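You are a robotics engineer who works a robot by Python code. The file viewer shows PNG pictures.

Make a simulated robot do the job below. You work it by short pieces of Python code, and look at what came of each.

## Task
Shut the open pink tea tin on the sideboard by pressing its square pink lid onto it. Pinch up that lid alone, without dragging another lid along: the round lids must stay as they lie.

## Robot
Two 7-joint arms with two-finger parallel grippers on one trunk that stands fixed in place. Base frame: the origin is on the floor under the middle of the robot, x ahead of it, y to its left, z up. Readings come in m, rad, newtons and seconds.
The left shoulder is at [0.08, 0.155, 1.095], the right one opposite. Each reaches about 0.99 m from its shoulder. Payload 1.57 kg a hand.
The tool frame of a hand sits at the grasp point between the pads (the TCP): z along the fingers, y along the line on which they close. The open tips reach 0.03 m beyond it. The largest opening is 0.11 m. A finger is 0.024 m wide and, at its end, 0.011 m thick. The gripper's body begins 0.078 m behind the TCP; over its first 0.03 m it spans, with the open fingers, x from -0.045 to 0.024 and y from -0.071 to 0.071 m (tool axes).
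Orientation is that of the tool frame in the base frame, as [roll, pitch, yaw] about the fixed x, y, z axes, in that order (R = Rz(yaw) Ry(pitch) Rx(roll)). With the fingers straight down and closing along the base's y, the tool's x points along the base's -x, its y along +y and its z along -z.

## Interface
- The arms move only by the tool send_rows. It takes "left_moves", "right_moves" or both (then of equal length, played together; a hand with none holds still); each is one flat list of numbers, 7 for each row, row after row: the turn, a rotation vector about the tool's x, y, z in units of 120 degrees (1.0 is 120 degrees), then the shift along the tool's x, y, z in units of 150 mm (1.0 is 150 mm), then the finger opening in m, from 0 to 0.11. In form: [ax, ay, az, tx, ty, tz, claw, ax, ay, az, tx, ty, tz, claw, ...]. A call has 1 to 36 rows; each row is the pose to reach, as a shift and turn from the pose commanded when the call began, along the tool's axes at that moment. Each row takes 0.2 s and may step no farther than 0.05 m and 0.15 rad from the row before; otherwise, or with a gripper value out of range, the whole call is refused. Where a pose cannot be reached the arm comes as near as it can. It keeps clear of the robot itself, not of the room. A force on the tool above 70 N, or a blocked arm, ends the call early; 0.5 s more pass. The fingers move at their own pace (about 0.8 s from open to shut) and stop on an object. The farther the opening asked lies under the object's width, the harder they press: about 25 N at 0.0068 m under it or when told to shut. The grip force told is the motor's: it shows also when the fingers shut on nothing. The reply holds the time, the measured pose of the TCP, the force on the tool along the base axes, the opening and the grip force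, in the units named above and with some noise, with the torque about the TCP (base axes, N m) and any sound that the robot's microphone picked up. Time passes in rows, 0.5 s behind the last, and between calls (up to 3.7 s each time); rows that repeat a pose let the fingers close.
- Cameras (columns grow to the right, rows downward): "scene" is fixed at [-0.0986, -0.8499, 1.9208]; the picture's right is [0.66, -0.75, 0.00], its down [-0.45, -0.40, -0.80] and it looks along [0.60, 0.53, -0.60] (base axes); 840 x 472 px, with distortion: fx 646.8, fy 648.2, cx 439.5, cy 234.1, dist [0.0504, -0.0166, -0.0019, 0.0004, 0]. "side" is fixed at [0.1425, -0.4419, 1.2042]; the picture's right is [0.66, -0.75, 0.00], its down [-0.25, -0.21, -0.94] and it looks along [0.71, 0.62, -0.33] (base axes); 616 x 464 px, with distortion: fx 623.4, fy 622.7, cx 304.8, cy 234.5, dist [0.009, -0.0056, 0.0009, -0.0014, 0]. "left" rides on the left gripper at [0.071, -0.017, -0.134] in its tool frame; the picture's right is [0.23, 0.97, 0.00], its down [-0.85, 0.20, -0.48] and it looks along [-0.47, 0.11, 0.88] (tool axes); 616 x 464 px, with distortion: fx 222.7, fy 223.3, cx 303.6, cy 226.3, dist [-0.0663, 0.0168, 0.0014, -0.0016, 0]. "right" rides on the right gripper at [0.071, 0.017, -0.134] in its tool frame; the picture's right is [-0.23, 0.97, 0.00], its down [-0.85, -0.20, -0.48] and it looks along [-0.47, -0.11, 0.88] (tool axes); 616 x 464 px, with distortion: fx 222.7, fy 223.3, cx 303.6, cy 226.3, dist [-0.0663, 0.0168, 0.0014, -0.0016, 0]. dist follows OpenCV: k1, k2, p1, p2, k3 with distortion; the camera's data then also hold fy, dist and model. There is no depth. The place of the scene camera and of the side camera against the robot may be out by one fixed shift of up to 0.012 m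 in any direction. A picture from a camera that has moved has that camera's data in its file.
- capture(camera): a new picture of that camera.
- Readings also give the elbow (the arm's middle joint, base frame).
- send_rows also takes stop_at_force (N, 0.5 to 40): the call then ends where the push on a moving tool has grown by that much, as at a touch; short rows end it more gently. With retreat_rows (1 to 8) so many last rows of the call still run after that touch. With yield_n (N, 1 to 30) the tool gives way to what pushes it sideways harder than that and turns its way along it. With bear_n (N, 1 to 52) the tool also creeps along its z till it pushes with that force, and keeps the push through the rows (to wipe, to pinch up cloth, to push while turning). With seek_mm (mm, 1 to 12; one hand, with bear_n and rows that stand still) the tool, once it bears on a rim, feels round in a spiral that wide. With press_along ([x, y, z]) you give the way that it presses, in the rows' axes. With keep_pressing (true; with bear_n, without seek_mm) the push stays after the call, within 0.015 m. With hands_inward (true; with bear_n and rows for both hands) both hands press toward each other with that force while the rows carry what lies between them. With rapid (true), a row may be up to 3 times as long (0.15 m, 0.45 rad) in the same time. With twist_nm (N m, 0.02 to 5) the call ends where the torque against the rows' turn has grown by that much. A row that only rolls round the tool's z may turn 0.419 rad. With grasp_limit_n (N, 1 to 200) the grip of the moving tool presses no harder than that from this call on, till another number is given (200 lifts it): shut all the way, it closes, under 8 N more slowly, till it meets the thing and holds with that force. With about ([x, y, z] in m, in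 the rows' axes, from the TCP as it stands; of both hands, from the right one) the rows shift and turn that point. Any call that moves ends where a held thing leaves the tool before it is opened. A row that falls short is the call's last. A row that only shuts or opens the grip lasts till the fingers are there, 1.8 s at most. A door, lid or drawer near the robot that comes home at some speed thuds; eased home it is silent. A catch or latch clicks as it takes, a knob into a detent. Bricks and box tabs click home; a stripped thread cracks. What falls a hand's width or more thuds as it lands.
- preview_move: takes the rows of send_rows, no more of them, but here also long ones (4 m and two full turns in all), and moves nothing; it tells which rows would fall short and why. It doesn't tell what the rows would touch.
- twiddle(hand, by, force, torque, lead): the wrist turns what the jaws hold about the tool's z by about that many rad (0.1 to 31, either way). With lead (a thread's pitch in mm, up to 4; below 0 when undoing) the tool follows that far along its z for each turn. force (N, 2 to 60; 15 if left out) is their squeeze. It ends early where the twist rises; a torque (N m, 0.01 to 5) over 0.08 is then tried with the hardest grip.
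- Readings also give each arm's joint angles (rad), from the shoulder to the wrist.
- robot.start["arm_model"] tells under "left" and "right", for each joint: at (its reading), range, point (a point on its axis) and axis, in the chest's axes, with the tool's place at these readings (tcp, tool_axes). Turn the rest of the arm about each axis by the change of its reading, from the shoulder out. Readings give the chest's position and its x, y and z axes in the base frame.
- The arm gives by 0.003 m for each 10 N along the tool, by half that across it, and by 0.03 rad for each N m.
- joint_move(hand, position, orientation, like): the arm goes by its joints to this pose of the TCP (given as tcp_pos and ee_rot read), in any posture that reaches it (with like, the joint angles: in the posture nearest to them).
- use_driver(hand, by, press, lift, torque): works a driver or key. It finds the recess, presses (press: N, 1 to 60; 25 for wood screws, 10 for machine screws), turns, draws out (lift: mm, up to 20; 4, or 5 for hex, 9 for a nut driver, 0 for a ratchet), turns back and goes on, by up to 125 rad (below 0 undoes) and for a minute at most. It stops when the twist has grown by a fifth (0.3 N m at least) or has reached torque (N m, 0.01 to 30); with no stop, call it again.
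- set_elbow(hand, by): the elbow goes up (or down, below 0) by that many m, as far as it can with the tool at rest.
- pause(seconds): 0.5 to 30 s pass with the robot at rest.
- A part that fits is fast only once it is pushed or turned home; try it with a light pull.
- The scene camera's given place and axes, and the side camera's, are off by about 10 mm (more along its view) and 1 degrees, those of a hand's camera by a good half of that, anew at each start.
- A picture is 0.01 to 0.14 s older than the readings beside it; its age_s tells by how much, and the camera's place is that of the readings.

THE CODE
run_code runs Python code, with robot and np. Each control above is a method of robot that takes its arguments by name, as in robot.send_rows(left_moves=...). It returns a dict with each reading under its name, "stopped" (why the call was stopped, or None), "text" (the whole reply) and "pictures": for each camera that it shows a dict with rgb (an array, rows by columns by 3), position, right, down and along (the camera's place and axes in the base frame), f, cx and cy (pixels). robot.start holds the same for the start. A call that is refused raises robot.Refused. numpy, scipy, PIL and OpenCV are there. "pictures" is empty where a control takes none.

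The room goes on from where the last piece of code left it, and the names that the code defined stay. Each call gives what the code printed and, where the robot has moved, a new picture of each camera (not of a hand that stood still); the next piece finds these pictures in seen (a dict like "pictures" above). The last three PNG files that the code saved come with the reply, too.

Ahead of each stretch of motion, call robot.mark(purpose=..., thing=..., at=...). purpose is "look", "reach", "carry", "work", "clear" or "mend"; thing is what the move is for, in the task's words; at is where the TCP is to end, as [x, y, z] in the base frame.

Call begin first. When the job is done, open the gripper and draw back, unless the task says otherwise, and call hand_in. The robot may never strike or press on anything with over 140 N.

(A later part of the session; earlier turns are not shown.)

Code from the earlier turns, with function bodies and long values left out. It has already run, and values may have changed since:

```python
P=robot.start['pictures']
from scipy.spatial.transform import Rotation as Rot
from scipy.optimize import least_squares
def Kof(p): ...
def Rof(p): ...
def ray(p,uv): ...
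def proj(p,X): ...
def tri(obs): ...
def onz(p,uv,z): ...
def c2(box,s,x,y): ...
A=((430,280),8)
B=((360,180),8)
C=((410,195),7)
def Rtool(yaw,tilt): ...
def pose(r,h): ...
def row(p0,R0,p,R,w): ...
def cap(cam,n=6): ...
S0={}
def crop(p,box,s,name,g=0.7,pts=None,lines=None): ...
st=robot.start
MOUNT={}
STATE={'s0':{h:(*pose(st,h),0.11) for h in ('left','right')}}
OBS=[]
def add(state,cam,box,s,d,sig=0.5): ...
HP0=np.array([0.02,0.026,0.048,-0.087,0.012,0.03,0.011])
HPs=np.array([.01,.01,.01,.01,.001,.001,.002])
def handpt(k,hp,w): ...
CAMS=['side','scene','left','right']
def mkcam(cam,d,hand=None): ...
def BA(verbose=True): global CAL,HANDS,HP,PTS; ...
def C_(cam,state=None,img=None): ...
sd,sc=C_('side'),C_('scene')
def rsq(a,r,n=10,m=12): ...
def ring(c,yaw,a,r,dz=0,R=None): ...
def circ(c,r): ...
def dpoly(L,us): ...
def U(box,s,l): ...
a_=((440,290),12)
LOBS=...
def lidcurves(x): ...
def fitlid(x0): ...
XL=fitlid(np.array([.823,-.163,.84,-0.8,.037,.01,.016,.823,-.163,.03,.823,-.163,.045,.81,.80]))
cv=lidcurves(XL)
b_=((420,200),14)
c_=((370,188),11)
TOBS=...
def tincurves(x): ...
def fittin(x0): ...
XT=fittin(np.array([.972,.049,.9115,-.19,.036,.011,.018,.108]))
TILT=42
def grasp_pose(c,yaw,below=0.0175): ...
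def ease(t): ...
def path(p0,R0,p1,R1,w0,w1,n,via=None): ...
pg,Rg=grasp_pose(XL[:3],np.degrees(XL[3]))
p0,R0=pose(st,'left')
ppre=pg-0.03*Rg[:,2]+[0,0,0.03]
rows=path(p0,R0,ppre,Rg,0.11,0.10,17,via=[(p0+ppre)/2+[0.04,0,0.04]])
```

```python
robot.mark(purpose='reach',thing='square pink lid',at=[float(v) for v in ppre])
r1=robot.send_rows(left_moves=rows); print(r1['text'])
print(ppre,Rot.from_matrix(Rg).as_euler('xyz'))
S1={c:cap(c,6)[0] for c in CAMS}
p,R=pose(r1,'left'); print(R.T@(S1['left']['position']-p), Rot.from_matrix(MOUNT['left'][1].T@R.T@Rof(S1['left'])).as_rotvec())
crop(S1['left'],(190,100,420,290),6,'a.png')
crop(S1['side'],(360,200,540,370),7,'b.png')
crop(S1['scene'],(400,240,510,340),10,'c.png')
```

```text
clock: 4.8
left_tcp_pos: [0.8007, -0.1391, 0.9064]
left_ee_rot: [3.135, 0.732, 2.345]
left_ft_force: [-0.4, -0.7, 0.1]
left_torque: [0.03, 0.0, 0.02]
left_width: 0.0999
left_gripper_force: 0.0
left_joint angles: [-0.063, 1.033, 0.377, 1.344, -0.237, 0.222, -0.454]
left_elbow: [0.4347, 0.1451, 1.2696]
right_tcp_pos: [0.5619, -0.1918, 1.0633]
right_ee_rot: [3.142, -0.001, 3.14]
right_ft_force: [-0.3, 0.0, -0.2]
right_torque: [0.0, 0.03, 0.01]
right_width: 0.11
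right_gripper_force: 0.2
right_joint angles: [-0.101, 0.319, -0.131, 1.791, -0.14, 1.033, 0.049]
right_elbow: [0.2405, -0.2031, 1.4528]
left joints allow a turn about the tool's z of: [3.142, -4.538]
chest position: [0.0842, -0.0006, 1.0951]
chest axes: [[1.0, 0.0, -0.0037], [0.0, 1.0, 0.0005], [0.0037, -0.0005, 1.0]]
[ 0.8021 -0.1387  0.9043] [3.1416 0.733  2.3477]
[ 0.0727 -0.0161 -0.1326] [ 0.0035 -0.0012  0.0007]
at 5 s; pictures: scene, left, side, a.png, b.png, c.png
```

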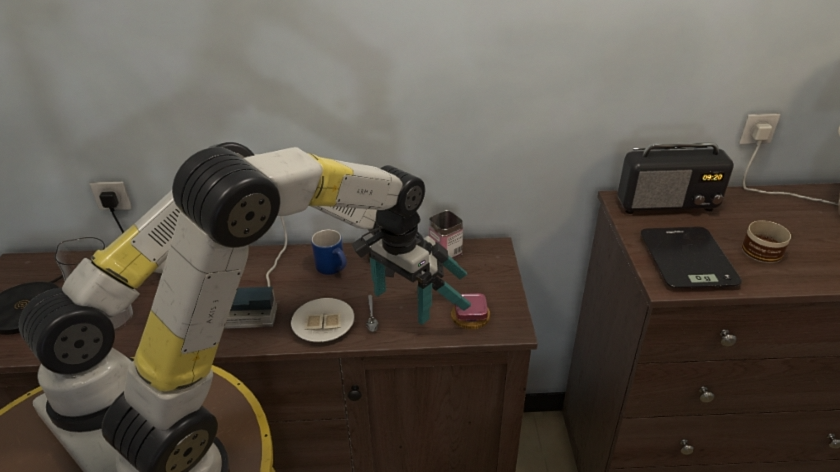

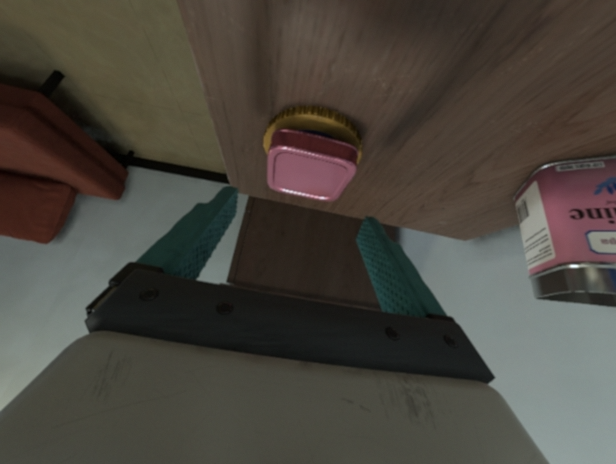

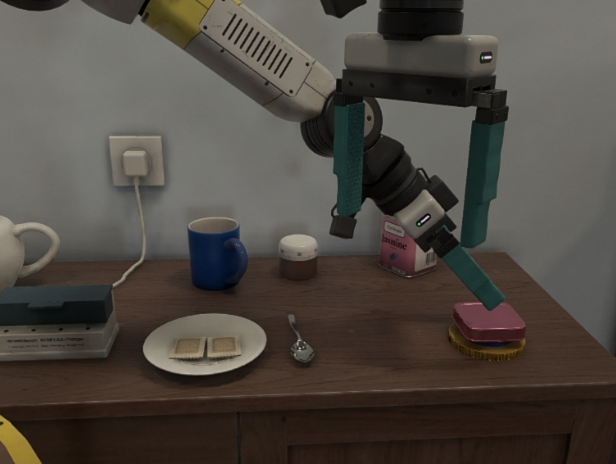

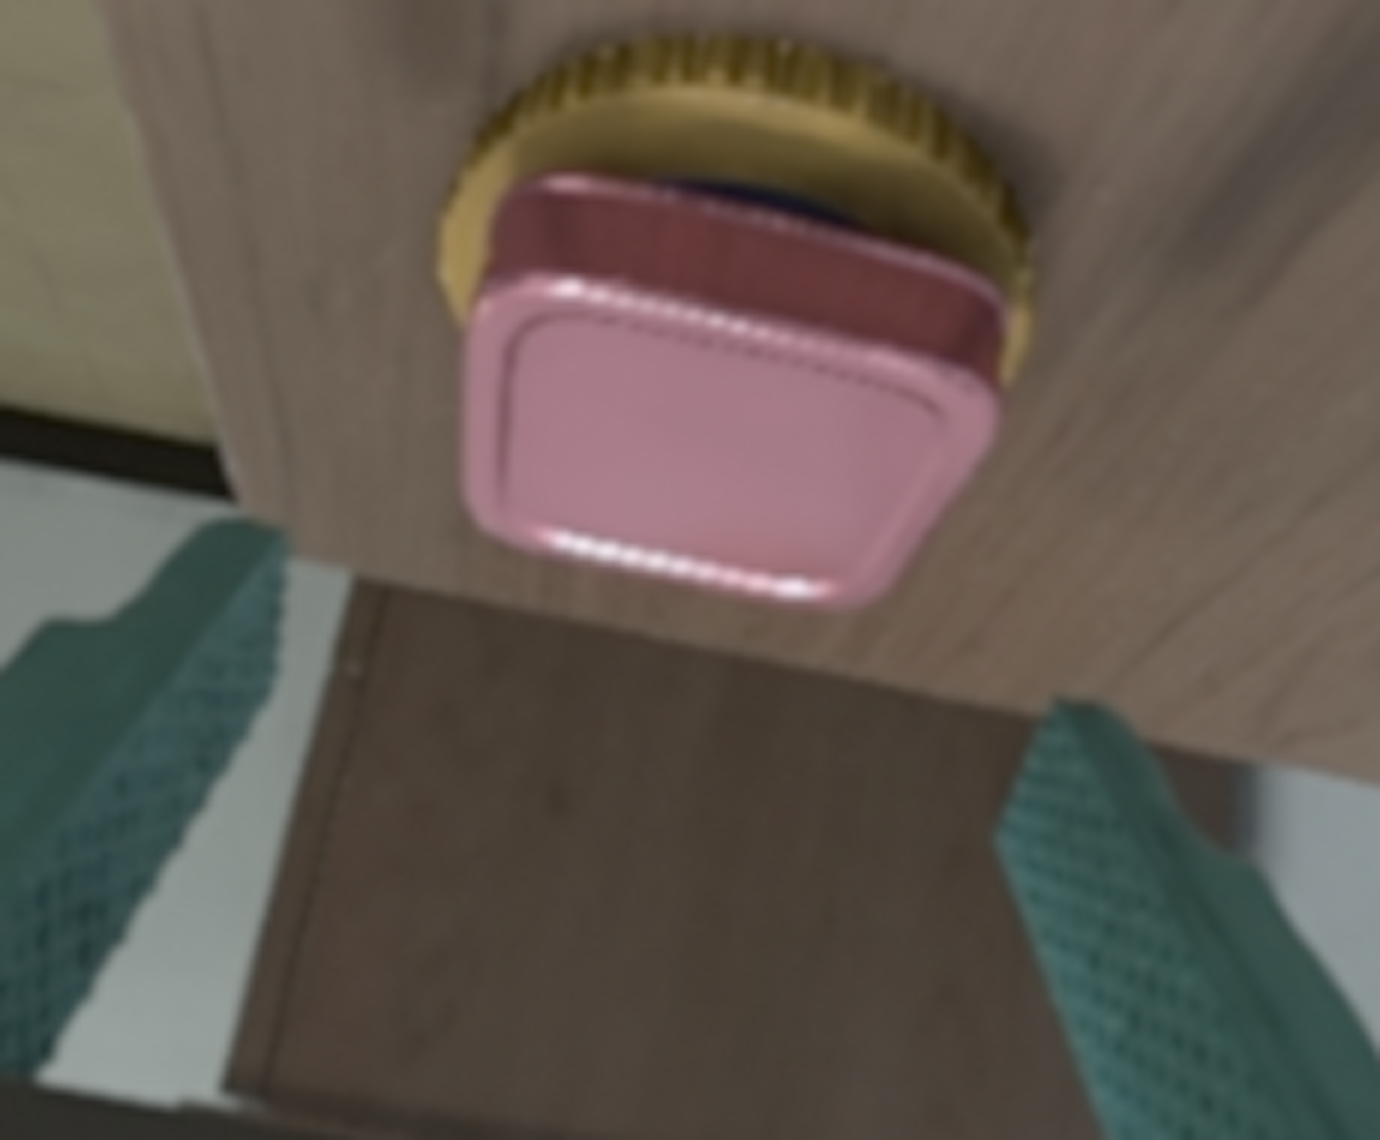

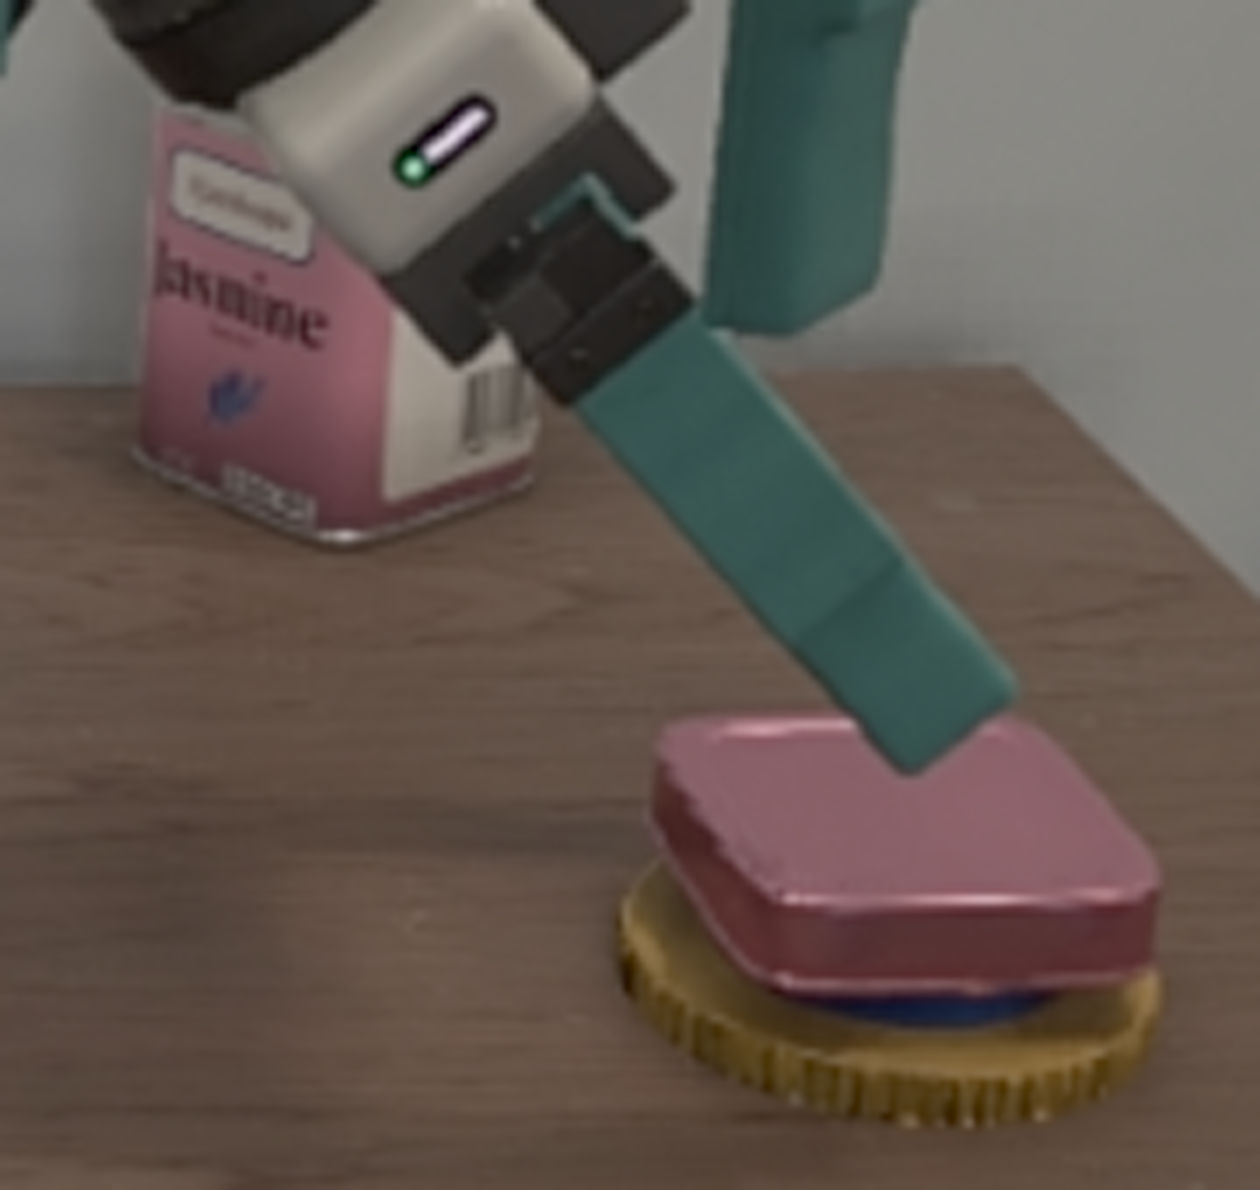

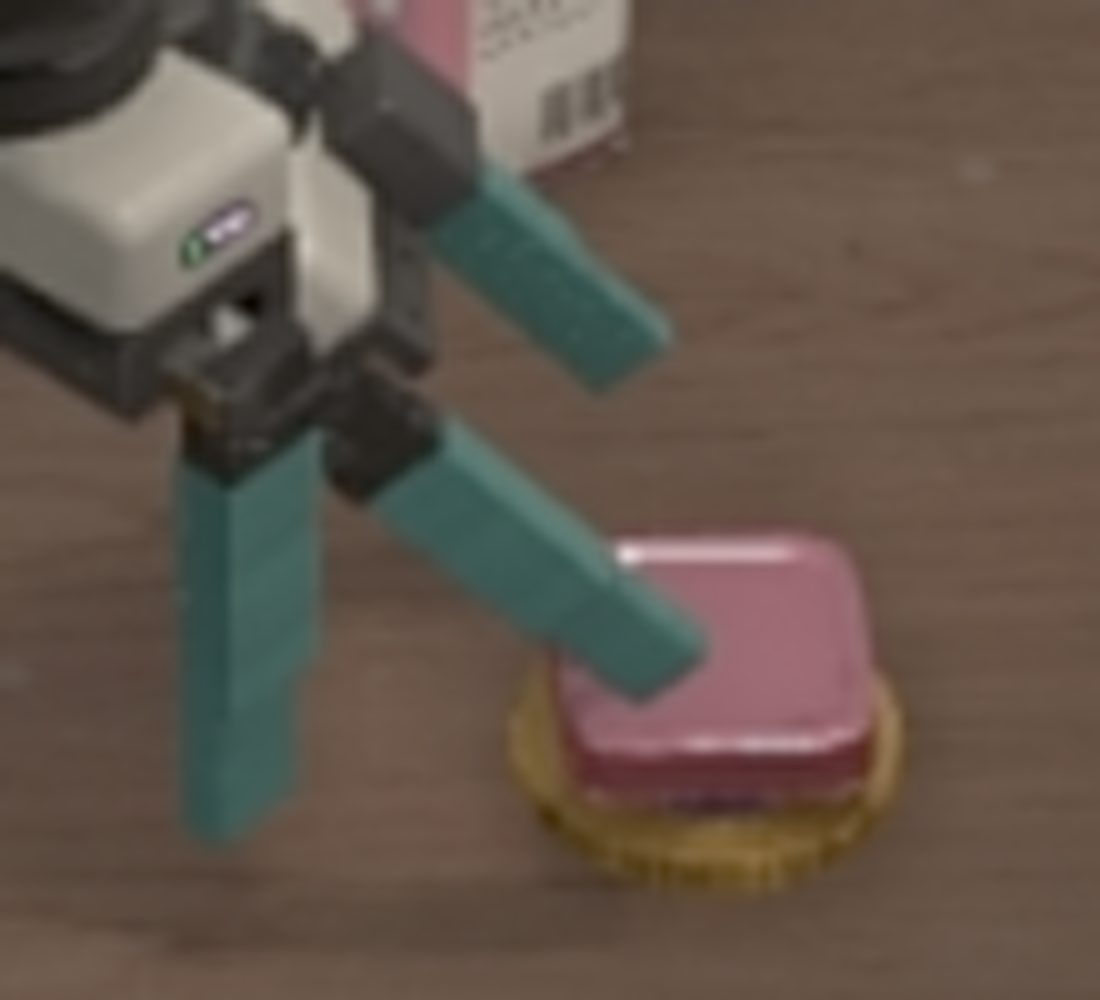

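```python
def hand_from_cam(pic,h='left'):
    R=Rof(pic)@MOUNT[h][1].T; return pic['position']-R@MOUNT[h][0],R
for nm,pic in (('reply',r1['pictures'].get('left')),('cap',S1['left']),('seen',seen['left'])):
    if pic is not None:
        p,R=hand_from_cam(pic); print(nm,p,Rot.from_matrix(R).as_euler('xyz'))
STATE['s1']={'left':(*hand_from_cam(S1['left']),0.1)}
HANDS['s1','left']=STATE['s1']['left']
l1=C_('left','s1')
def tips(s): 
    p,R,w=HANDS[s,'left']; return np.array([p+R@handpt(('left',k,sx,sy),HP,w) for k in('ti','to') for sx in(1,-1) for sy in(1,-1)])
crop(S1['left'],(190,100,420,290),5,'a.png',lines=[proj(l1,v) for v in lidcurves(XL).values()],pts=proj(l1,tips('s1')))
crop(S1['left'],(456,145,616,320),7,'b.png',lines=[proj(l1,v) for v in tincurves(XT).values()],pts=proj(l1,PTS['corner']))
crop(S1['side'],(440,260,540,370),9,'c.png',pts=proj(sd,tips('s1')))
```

```text
cap [ 0.7997 -0.1384  0.907 ] [3.1354 0.7288 2.3434]
seen [ 0.7997 -0.1384  0.907 ] [3.1354 0.7288 2.3434]
at 5 s; pictures: a.png, b.png, c.png
```

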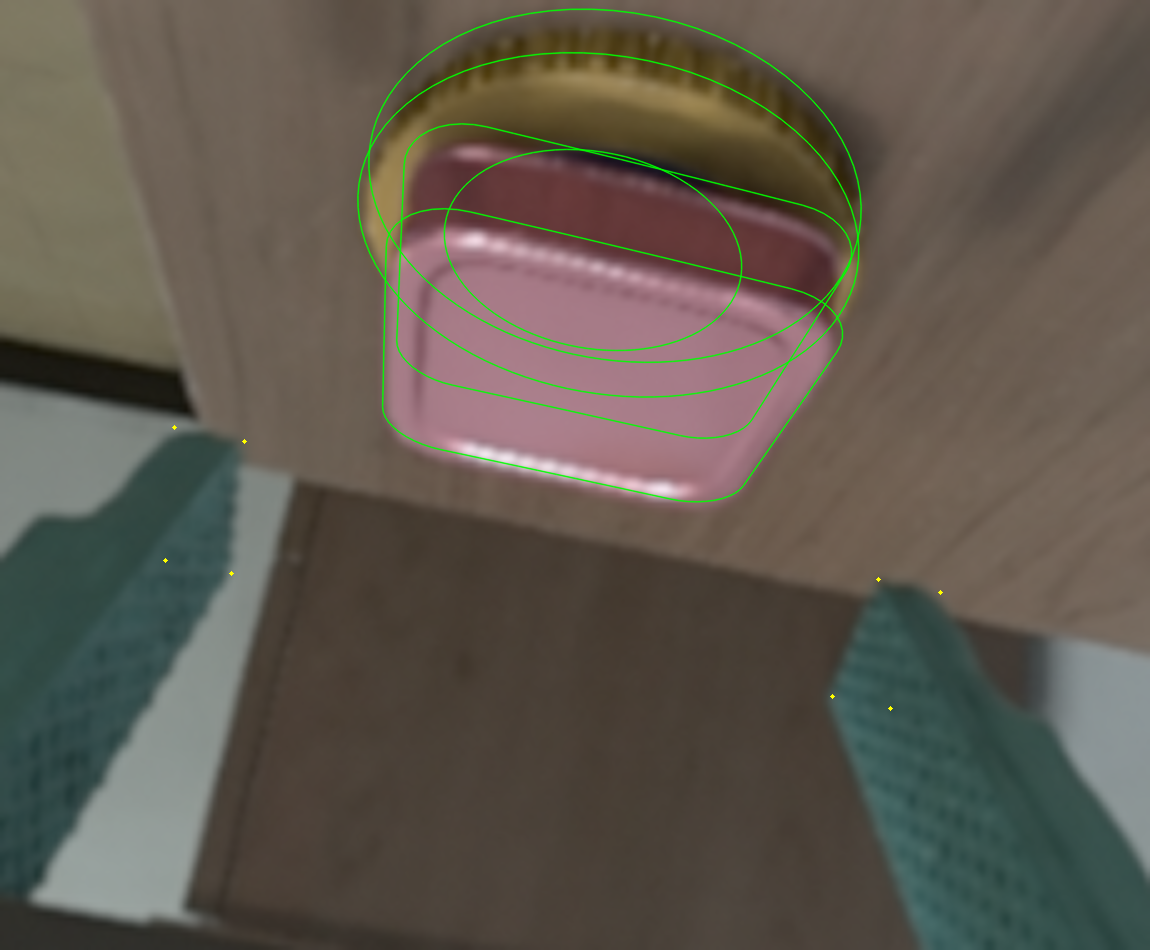

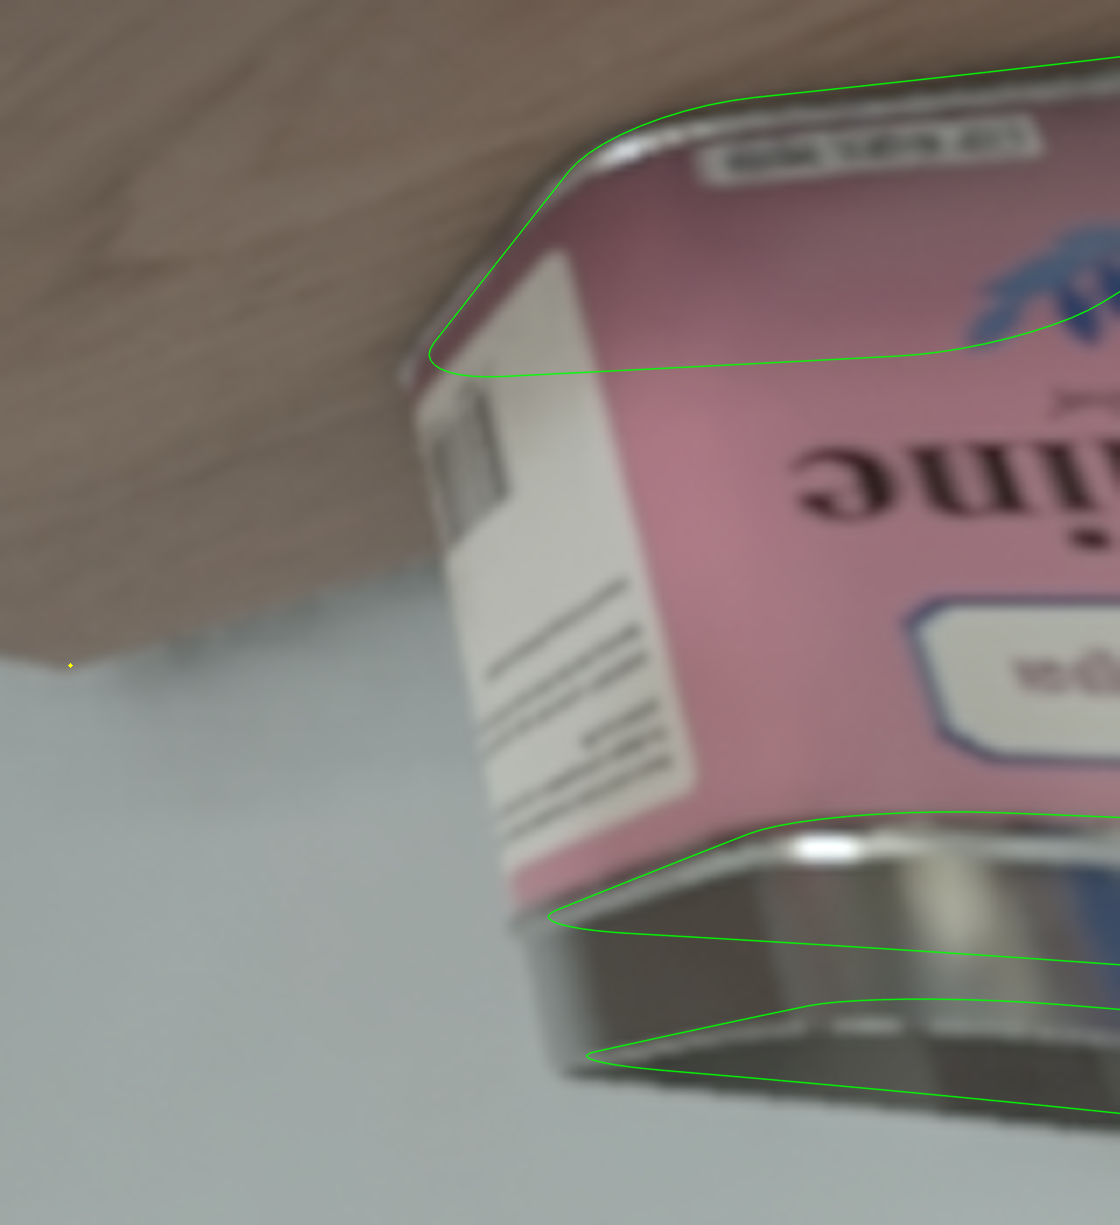

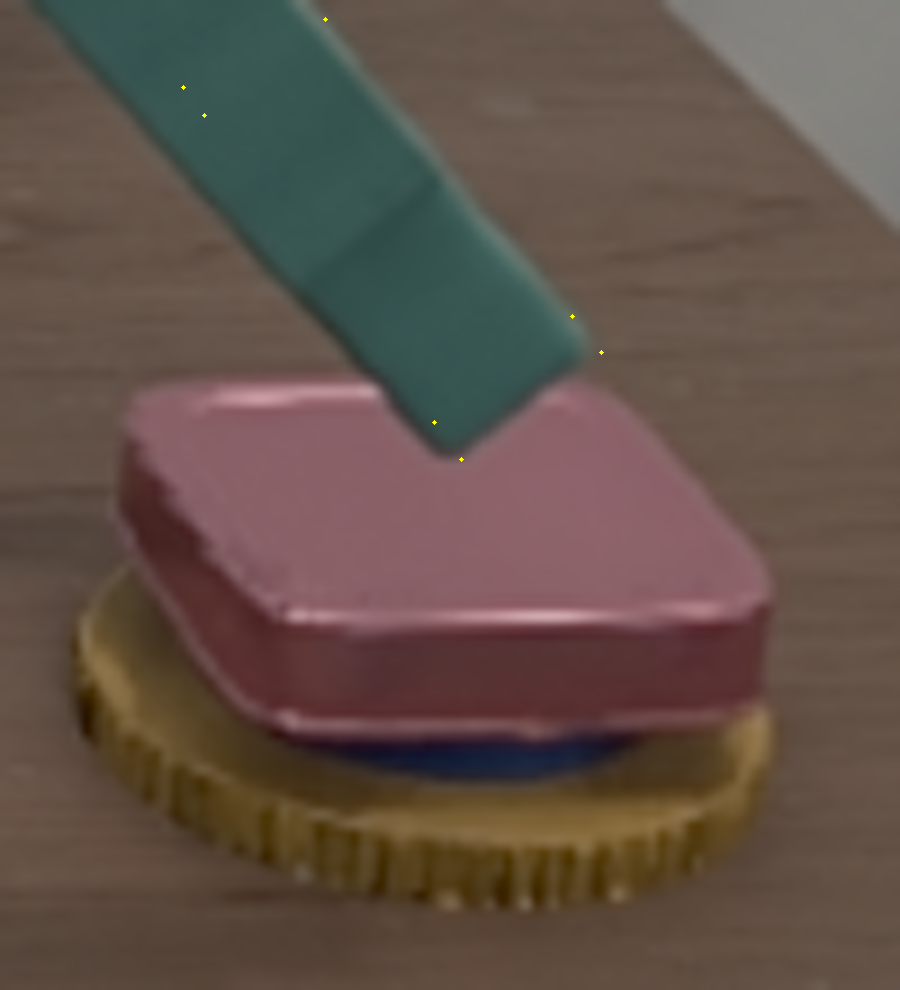

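```python
add('s1','left',(456,145),7,dict(corner=(68,672),lab1=(562,243),lab2=(700,790),idot=(1090,540),wt=(870,151)),0.6)
add('s0','side',(370,188),11,dict(lab1=(492,925),lab2=(527,437),idot=(298,572),wt=(313,906)),0.5)
add('s0','scene',(420,200),14,dict(lab1=(377,838),lab2=(381,520)),0.6)
add('s1','side',(360,200),7,{('left','to',1,-1):(908,780),('left','to',-1,-1):(1022,697)},0.8)
add('s1','scene',(400,240),10,{('left','ti',1,1):(600,395),('left','ti',-1,1):(668,350),('left','to',1,-1):(640,705),('left','to',-1,-1):(708,660)},0.7)
add('s1','left',(190,100),6,{('left','ti',1,-1):(291,531),('left','ti',-1,-1):(277,686),('left','ti',1,1):(1056,696),('left','ti',-1,1):(993,836)},0.7)
d_=((190,100),6)
LOBS+=[('left','s1','top',U(*d_,[(560,270),(700,300),(850,335),(950,362),(1000,410),(960,487),(900,580),(840,610),(720,588),(600,563),(500,540),(463,480),(463,380),(480,300)])),
('left','s1','bot',U(*d_,[(510,195),(570,172),(700,193),(850,228),(950,258),(1005,305)])),
('left','s1','blue',U(*d_,[(680,182),(740,183),(800,197),(840,216)])),
('left','s1','ytop',U(*d_,[(450,305),(440,250),(500,160),(600,103),(720,83),(850,115),(950,180),(1020,260),(1025,350)])),
('left','s1','ybot',U(*d_,[(520,105),(600,55),(720,33),(850,58),(950,120),(1010,195)]))]
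e_=((456,145),7)
TOBS+=[('left','s1','rim',U(*e_,[(565,1072),(650,1055),(750,1035),(870,1025),(1000,1030),(1100,1038),(700,1092),(900,1113),(1100,1132)])),
('left','s1','bead',U(*e_,[(600,908),(700,875),(825,848),(1000,848),(1100,852)])),
('left','s1','foot',U(*e_,[(410,365),(480,280),(550,200),(625,152),(800,113),(1000,92),(1100,83)]))]
EXTRA=[]  # callables for later observations
def BA(verbose=True):
    global CAL,HP,PTS,HANDS,XL,XT,XH
    keys=sorted({o[2] for o in OBS if isinstance(o[2],str)})
    X0=[tri([(mkcam(o[1],CAL[o[1]],STATE[o[0]].get(o[1])),o[3]) for o in OBS if o[2]==k])[0] for k in keys]
    hs=[(s,h) for s in STATE for h in STATE[s]]
    x0=np.r_[np.concatenate([CAL[c] for c in CAMS]),HP,XL,XT,XH,np.zeros(6*len(hs)),np.ravel(X0)]
    n0=31+15+8+6
    def unpack(x):
        cal={c:x[6*i:6*i+6] for i,c in enumerate(CAMS)}; hp=x[24:31]
        dh=x[n0:n0+6*len(hs)].reshape(-1,6)
        H={k:(STATE[k[0]][k[1]][0]+d[3:],STATE[k[0]][k[1]][1]@Rot.from_rotvec(d[:3]).as_matrix(),STATE[k[0]][k[1]][2]) for k,d in zip(hs,dh)}
        return cal,hp,dh,H,dict(zip(keys,x[n0+6*len(hs):].reshape(-1,3))),x[31:46],x[46:54],x[54:60]
    def res(x,raw=False):
        cal,hp,dh,H,pts,xl,xt,xh=unpack(x); r=[]; cc={}
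        def cam(s,c):
            if (s,c) not in cc: cc[s,c]=mkcam(c,cal[c],H.get((s,c)))
            return cc[s,c]
        for s,c,k,uv,sig in OBS:
            if isinstance(k,str): X=pts[k]
            else: p,R,w=H[s,k[0]]; X=p+R@handpt(k,hp,w)
            r.append((proj(cam(s,c),X)[0]-uv)/(1 if raw else sig))
        for O,cv in ((LOBS,lidcurves(xl)),(TOBS,tincurves(xt))):
            for c,s,k,us in O: r.append(dpoly(proj(cam(s,c),cv[k]),us)/(1 if raw else .7))
        for c,s,k,us in EXTRA: r.append(dpoly(proj(cam(s,c),heldcurves(H[s,'left'],xh,xl)[k]),us)/(1 if raw else .7))
        if raw: return r
        for c in CAMS:
            f=1 if c in('side','scene') else .5
            r+= [cal[c][:3]/(0.015*f),cal[c][3:]/(0.01*f)]
        r+=[(hp-HP0)/HPs,(dh/np.array([.003]*3+[.001]*3)).ravel(),xh/np.array([.05]*3+[.01]*3)]
        return np.concatenate(r)
    so=least_squares(res,x0,loss='soft_l1',f_scale=2,x_scale=0.01,max_nfev=15)
    CAL,HP,dh,HANDS,PTS,XL,XT,XH=unpack(so.x)
    if verbose:
        print('cost',so.cost,len(so.fun)); print(CAL,HP,dh,XL,np.degrees(XL[3]),XT,np.degrees(XT[3]),XH,sep='\n')
        for o,r in zip(OBS+LOBS+TOBS+EXTRA,res(so.x,True)):
            if np.abs(r).max()>1.0: print(o[:3],r.round(1))
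XH=np.zeros(6)
_base={}
_q1=rsq(1.,0.);_q2=rsq(1.,1.)
def rsq(a,r): return _q1*(a-r)+_q2*r
import time;t=time.time();BA();print(time.time()-t)
l1=C_('left','s1');sd=C_('side')
crop(S1['left'],(190,100,420,290),5,'a.png',lines=[proj(l1,v) for v in lidcurves(XL).values()],pts=proj(l1,tips('s1')))
```

```text
cost 68.26022449832473 433
{'side': array([-0.0107,  0.0048, -0.0039, -0.01  , -0.0073, -0.0009]), 'scene': array([ 0.0052,  0.0028, -0.0046,  0.0013, -0.0168, -0.0094]), 'left': array([ 0.0003, -0.0029,  0.0002,  0.0025,  0.0016,  0.0024]), 'right': array([ 0.001 ,  0.0012,  0.0069, -0.0007, -0.0015, -0.0016])}
[ 0.0229  0.025   0.0455 -0.0865  0.0112  0.0293  0.0103]
[[-0.0001 -0.0004 -0.0008  0.0009 -0.0013 -0.0007]
 [-0.0023 -0.0005 -0.0001 -0.0001  0.0009  0.0008]
 [ 0.0014  0.0009 -0.0009 -0.0007  0.0005  0.    ]]
[ 0.8258 -0.162   0.8402 -0.7905  0.0382  0.016   0.0165  0.8264 -0.1622
  0.0314  0.826  -0.1622  0.0476  0.8122  0.8026]
-45.291633080182514
[ 0.971   0.0471  0.9141 -0.2107  0.0353  0.0125  0.0183  0.109 ]
-12.075017633049555
[ 0. -0. -0.  0.  0.  0.]
('s0', 'scene', 'cb1') [-1.8 -0.1]
('side', None, 'top') [ 0.5  0.5  0.6  1.1 -0.1 -0.2 -0.4  0.5  0.3  0.2  0.1  0.7 -0.6 -0.3
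 -0.2  0.4]
('scene', None, 'ytop') [0.5 1.1 1.2 0.3 0.5 0.5 0.2]
('left', 's1', 'top') [ 0.3  0.3  0.4  0.4 -0.1 -1.  -0.3  0.3 -0.3 -0.2  0.8 -0.1  0.3 -0.6]
('left', 's1', 'ytop') [ 0.1  0.5 -1.7 -0.6  1.   0.3 -0.9  0.2 -0.3]
('left', 's1', 'ybot') [-1.7 -0.6  0.4  0.5 -0.4 -0.8]
10.553173303604126
at 5 s; pictures: a.png
```

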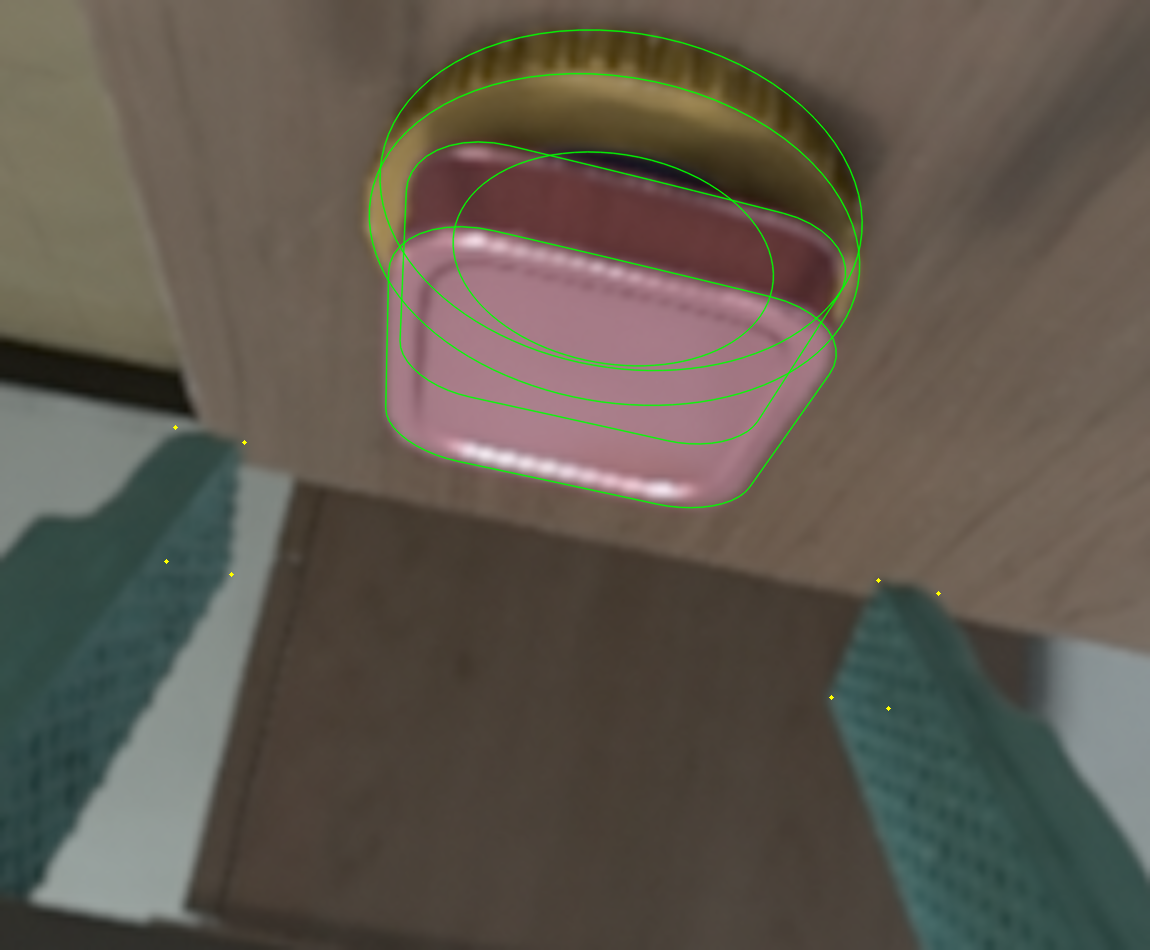

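```python
pg,Rg=grasp_pose(XL[:3],np.degrees(XL[3]),0.0195)
p0,R0,_=HANDS['s1','left']
rows=path(p0,R0,pg,Rg,0.10,0.09,7,via=[pg+[0,0,0.025]])
robot.mark(purpose='reach',thing='square pink lid',at=[float(v) for v in pg])
r2=robot.send_rows(left_moves=rows); print(r2['text'][:330])
S2={c:cap(c,6)[0] for c in ['side','scene','left']}
STATE['s2']={'left':(*hand_from_cam(S2['left']),r2['left_width'])}; HANDS['s2','left']=STATE['s2']['left']
print(pg,Rot.from_matrix(Rg).as_euler('xyz'),HANDS['s2','left'][0],Rot.from_matrix(HANDS['s2','left'][1]).as_euler('xyz'))
l2=C_('left','s2')
crop(S2['left'],(190,130,420,290),6,'a.png',lines=[proj(l2,v) for v in lidcurves(XL).values()],pts=proj(l2,tips('s2')))
crop(S2['side'],(430,270,540,370),9,'b.png',pts=proj(sd,tips('s2')))
crop(S2['scene'],(420,260,510,340),10,'c.png',pts=proj(C_('scene'),tips('s2')))
```

```text
clock: 6.6
left_tcp_pos: [0.8205, -0.1539, 0.8492]
left_ee_rot: [-3.141, 0.736, 2.354]
left_ft_force: [-0.3, 0.0, -0.4]
left_torque: [-0.02, 0.01, 0.01]
left_width: 0.0904
left_gripper_force: 0.2
left_joint angles: [-0.087, 1.182, 0.368, 1.206, -0.25, 0.208, -0.469]
left_elbow: [0.4561, 0.1279, 1.2163]
right_tcp_pos: [0.562, -0.
[ 0.8173 -0.1534  0.851 ] [3.1416 0.733  2.3511] [ 0.8198 -0.155   0.8506] [-3.1411  0.7297  2.3537]
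at 7 s; pictures: scene, left, side, a.png, b.png, c.png
```

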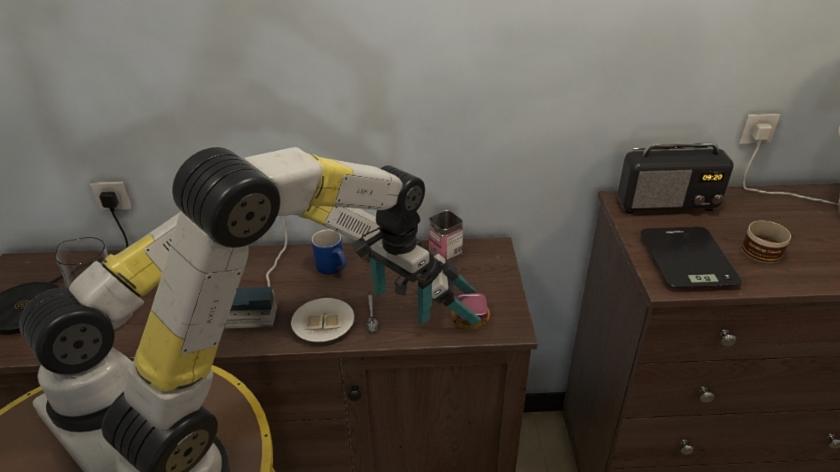

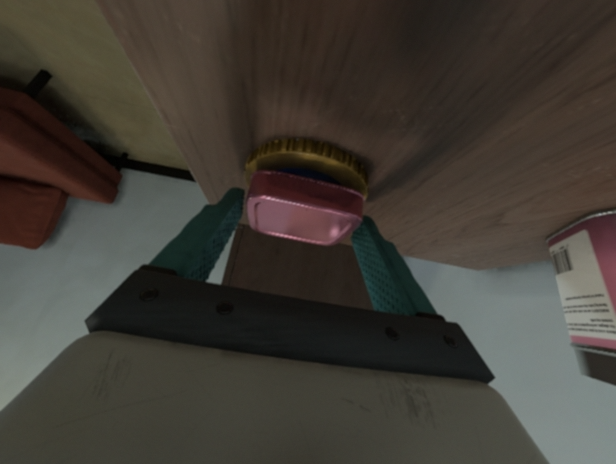

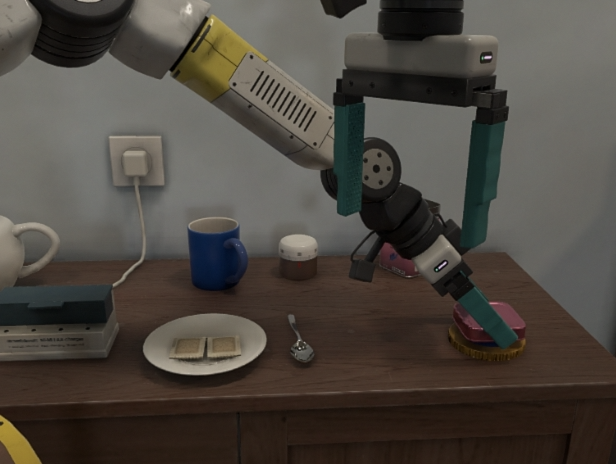

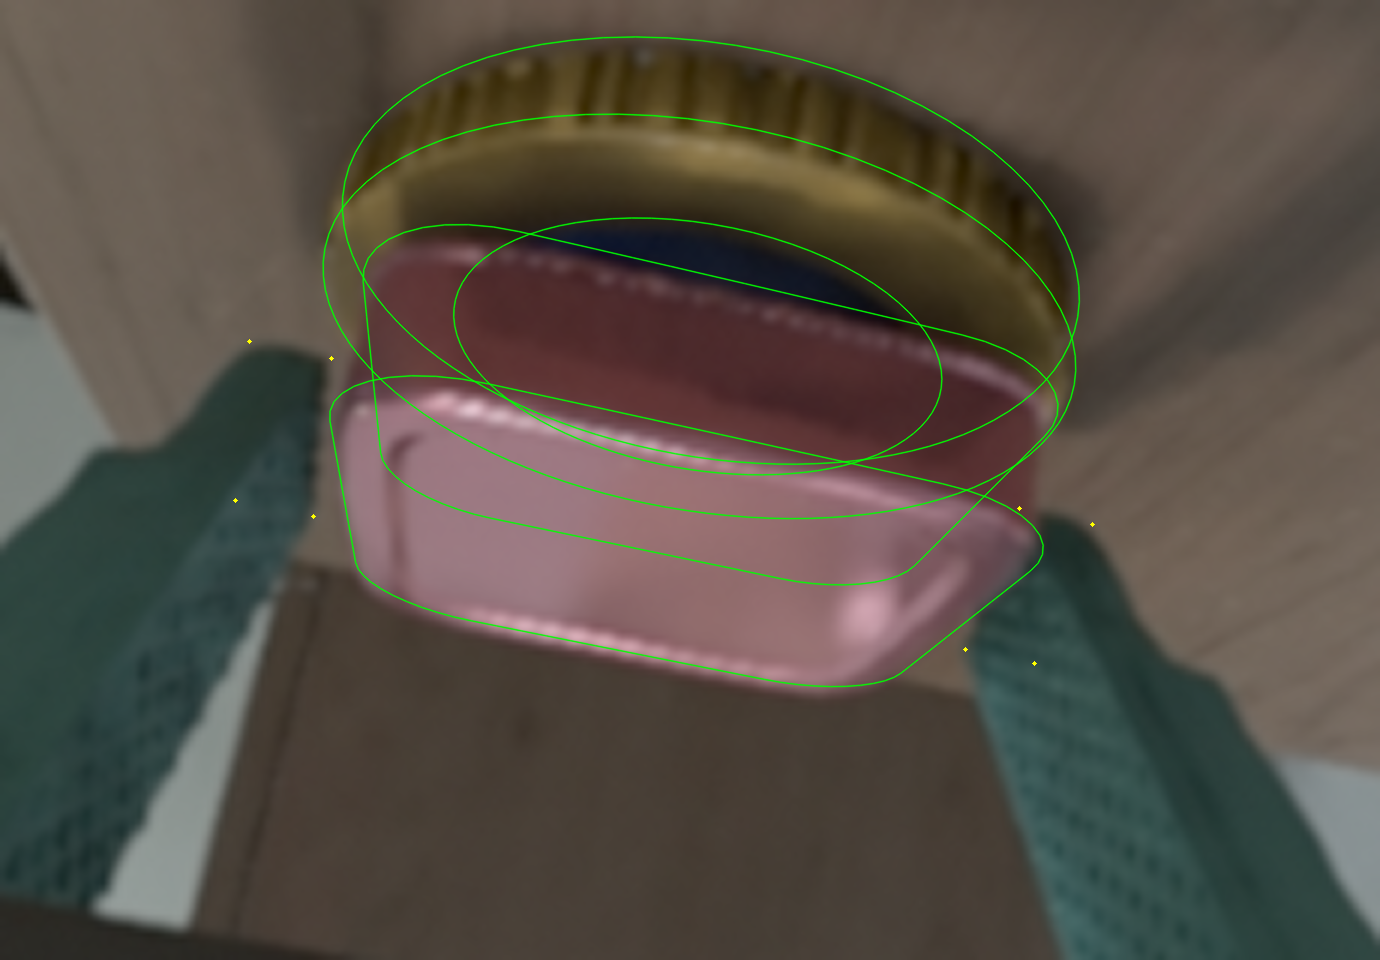

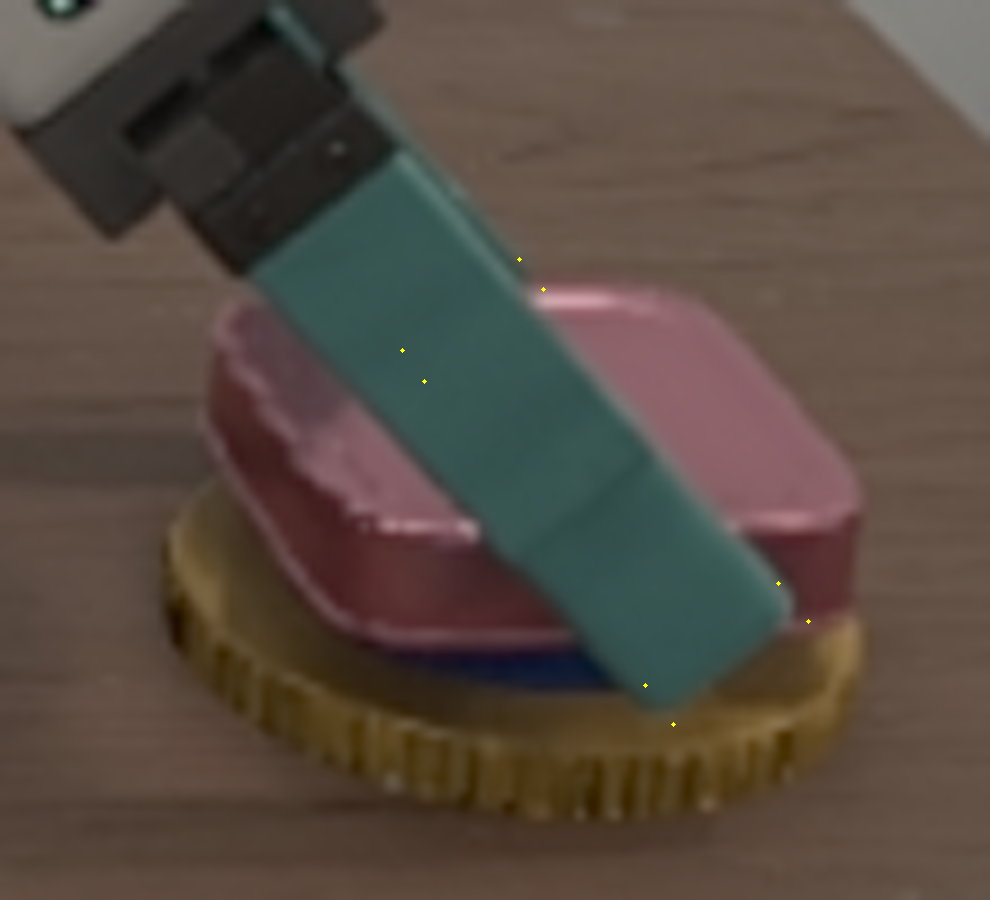

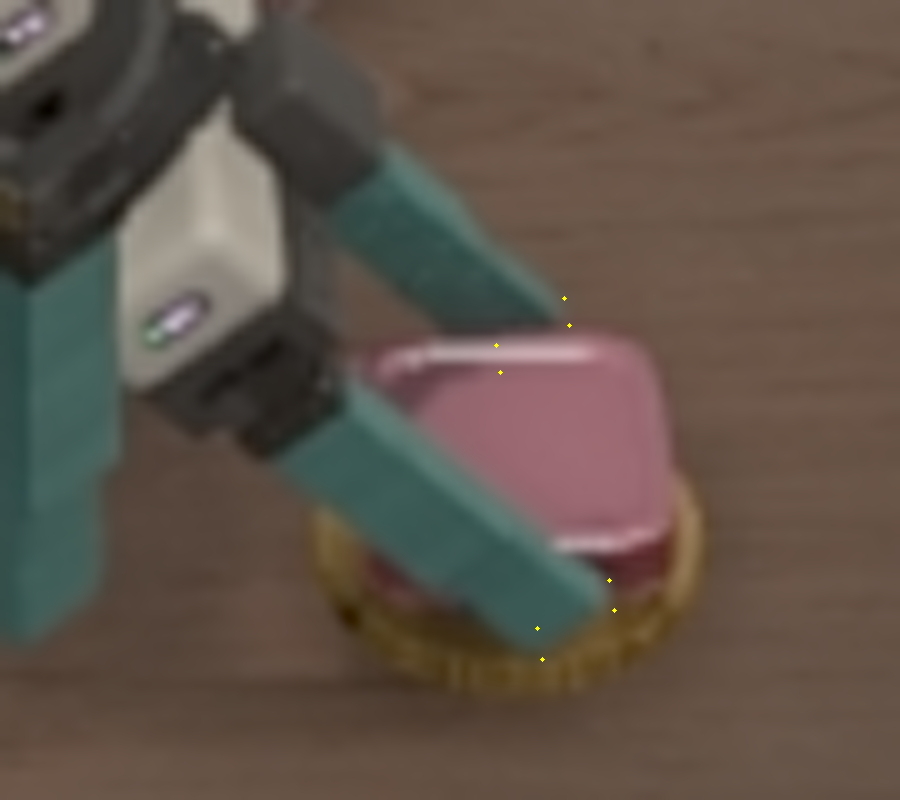

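```python
p0,R0,_=HANDS['s2','left']
fw=np.array([np.cos(XL[3]),np.sin(XL[3]),0])
pc=p0-0.002*fw
rows=[]
for w in (0.083,0.077,0.071,0.064): rows+=row(p0,R0,pc,R0,w)
robot.mark(purpose='reach',thing='square pink lid',at=[float(v) for v in pc])
r3=robot.send_rows(left_moves=[float(v) for v in rows]); print(r3['text'][:330])
S3={c:cap(c,6)[0] for c in ['side','scene','left']}
crop(S3['left'],(190,130,420,290),6,'a.png')
crop(S3['side'],(430,270,540,370),9,'b.png')
```

```text
clock: 8.0
left_tcp_pos: [0.8187, -0.1533, 0.8486]
left_ee_rot: [-3.139, 0.741, 2.356]
left_ft_force: [0.2, 0.7, 0.2]
left_mean force: [0.04, 0.14, 0.13]
left_torque: [0.0, -0.03, 0.02]
left_width: 0.0809
left_gripper_force: 24.2
left_joint angles: [-0.079, 1.18, 0.375, 1.22, -0.25, 0.194, -0.475]
left_elbow: [0.4512, 0.1315, 1.
at 8 s; pictures: scene, left, side, a.png, b.png
```

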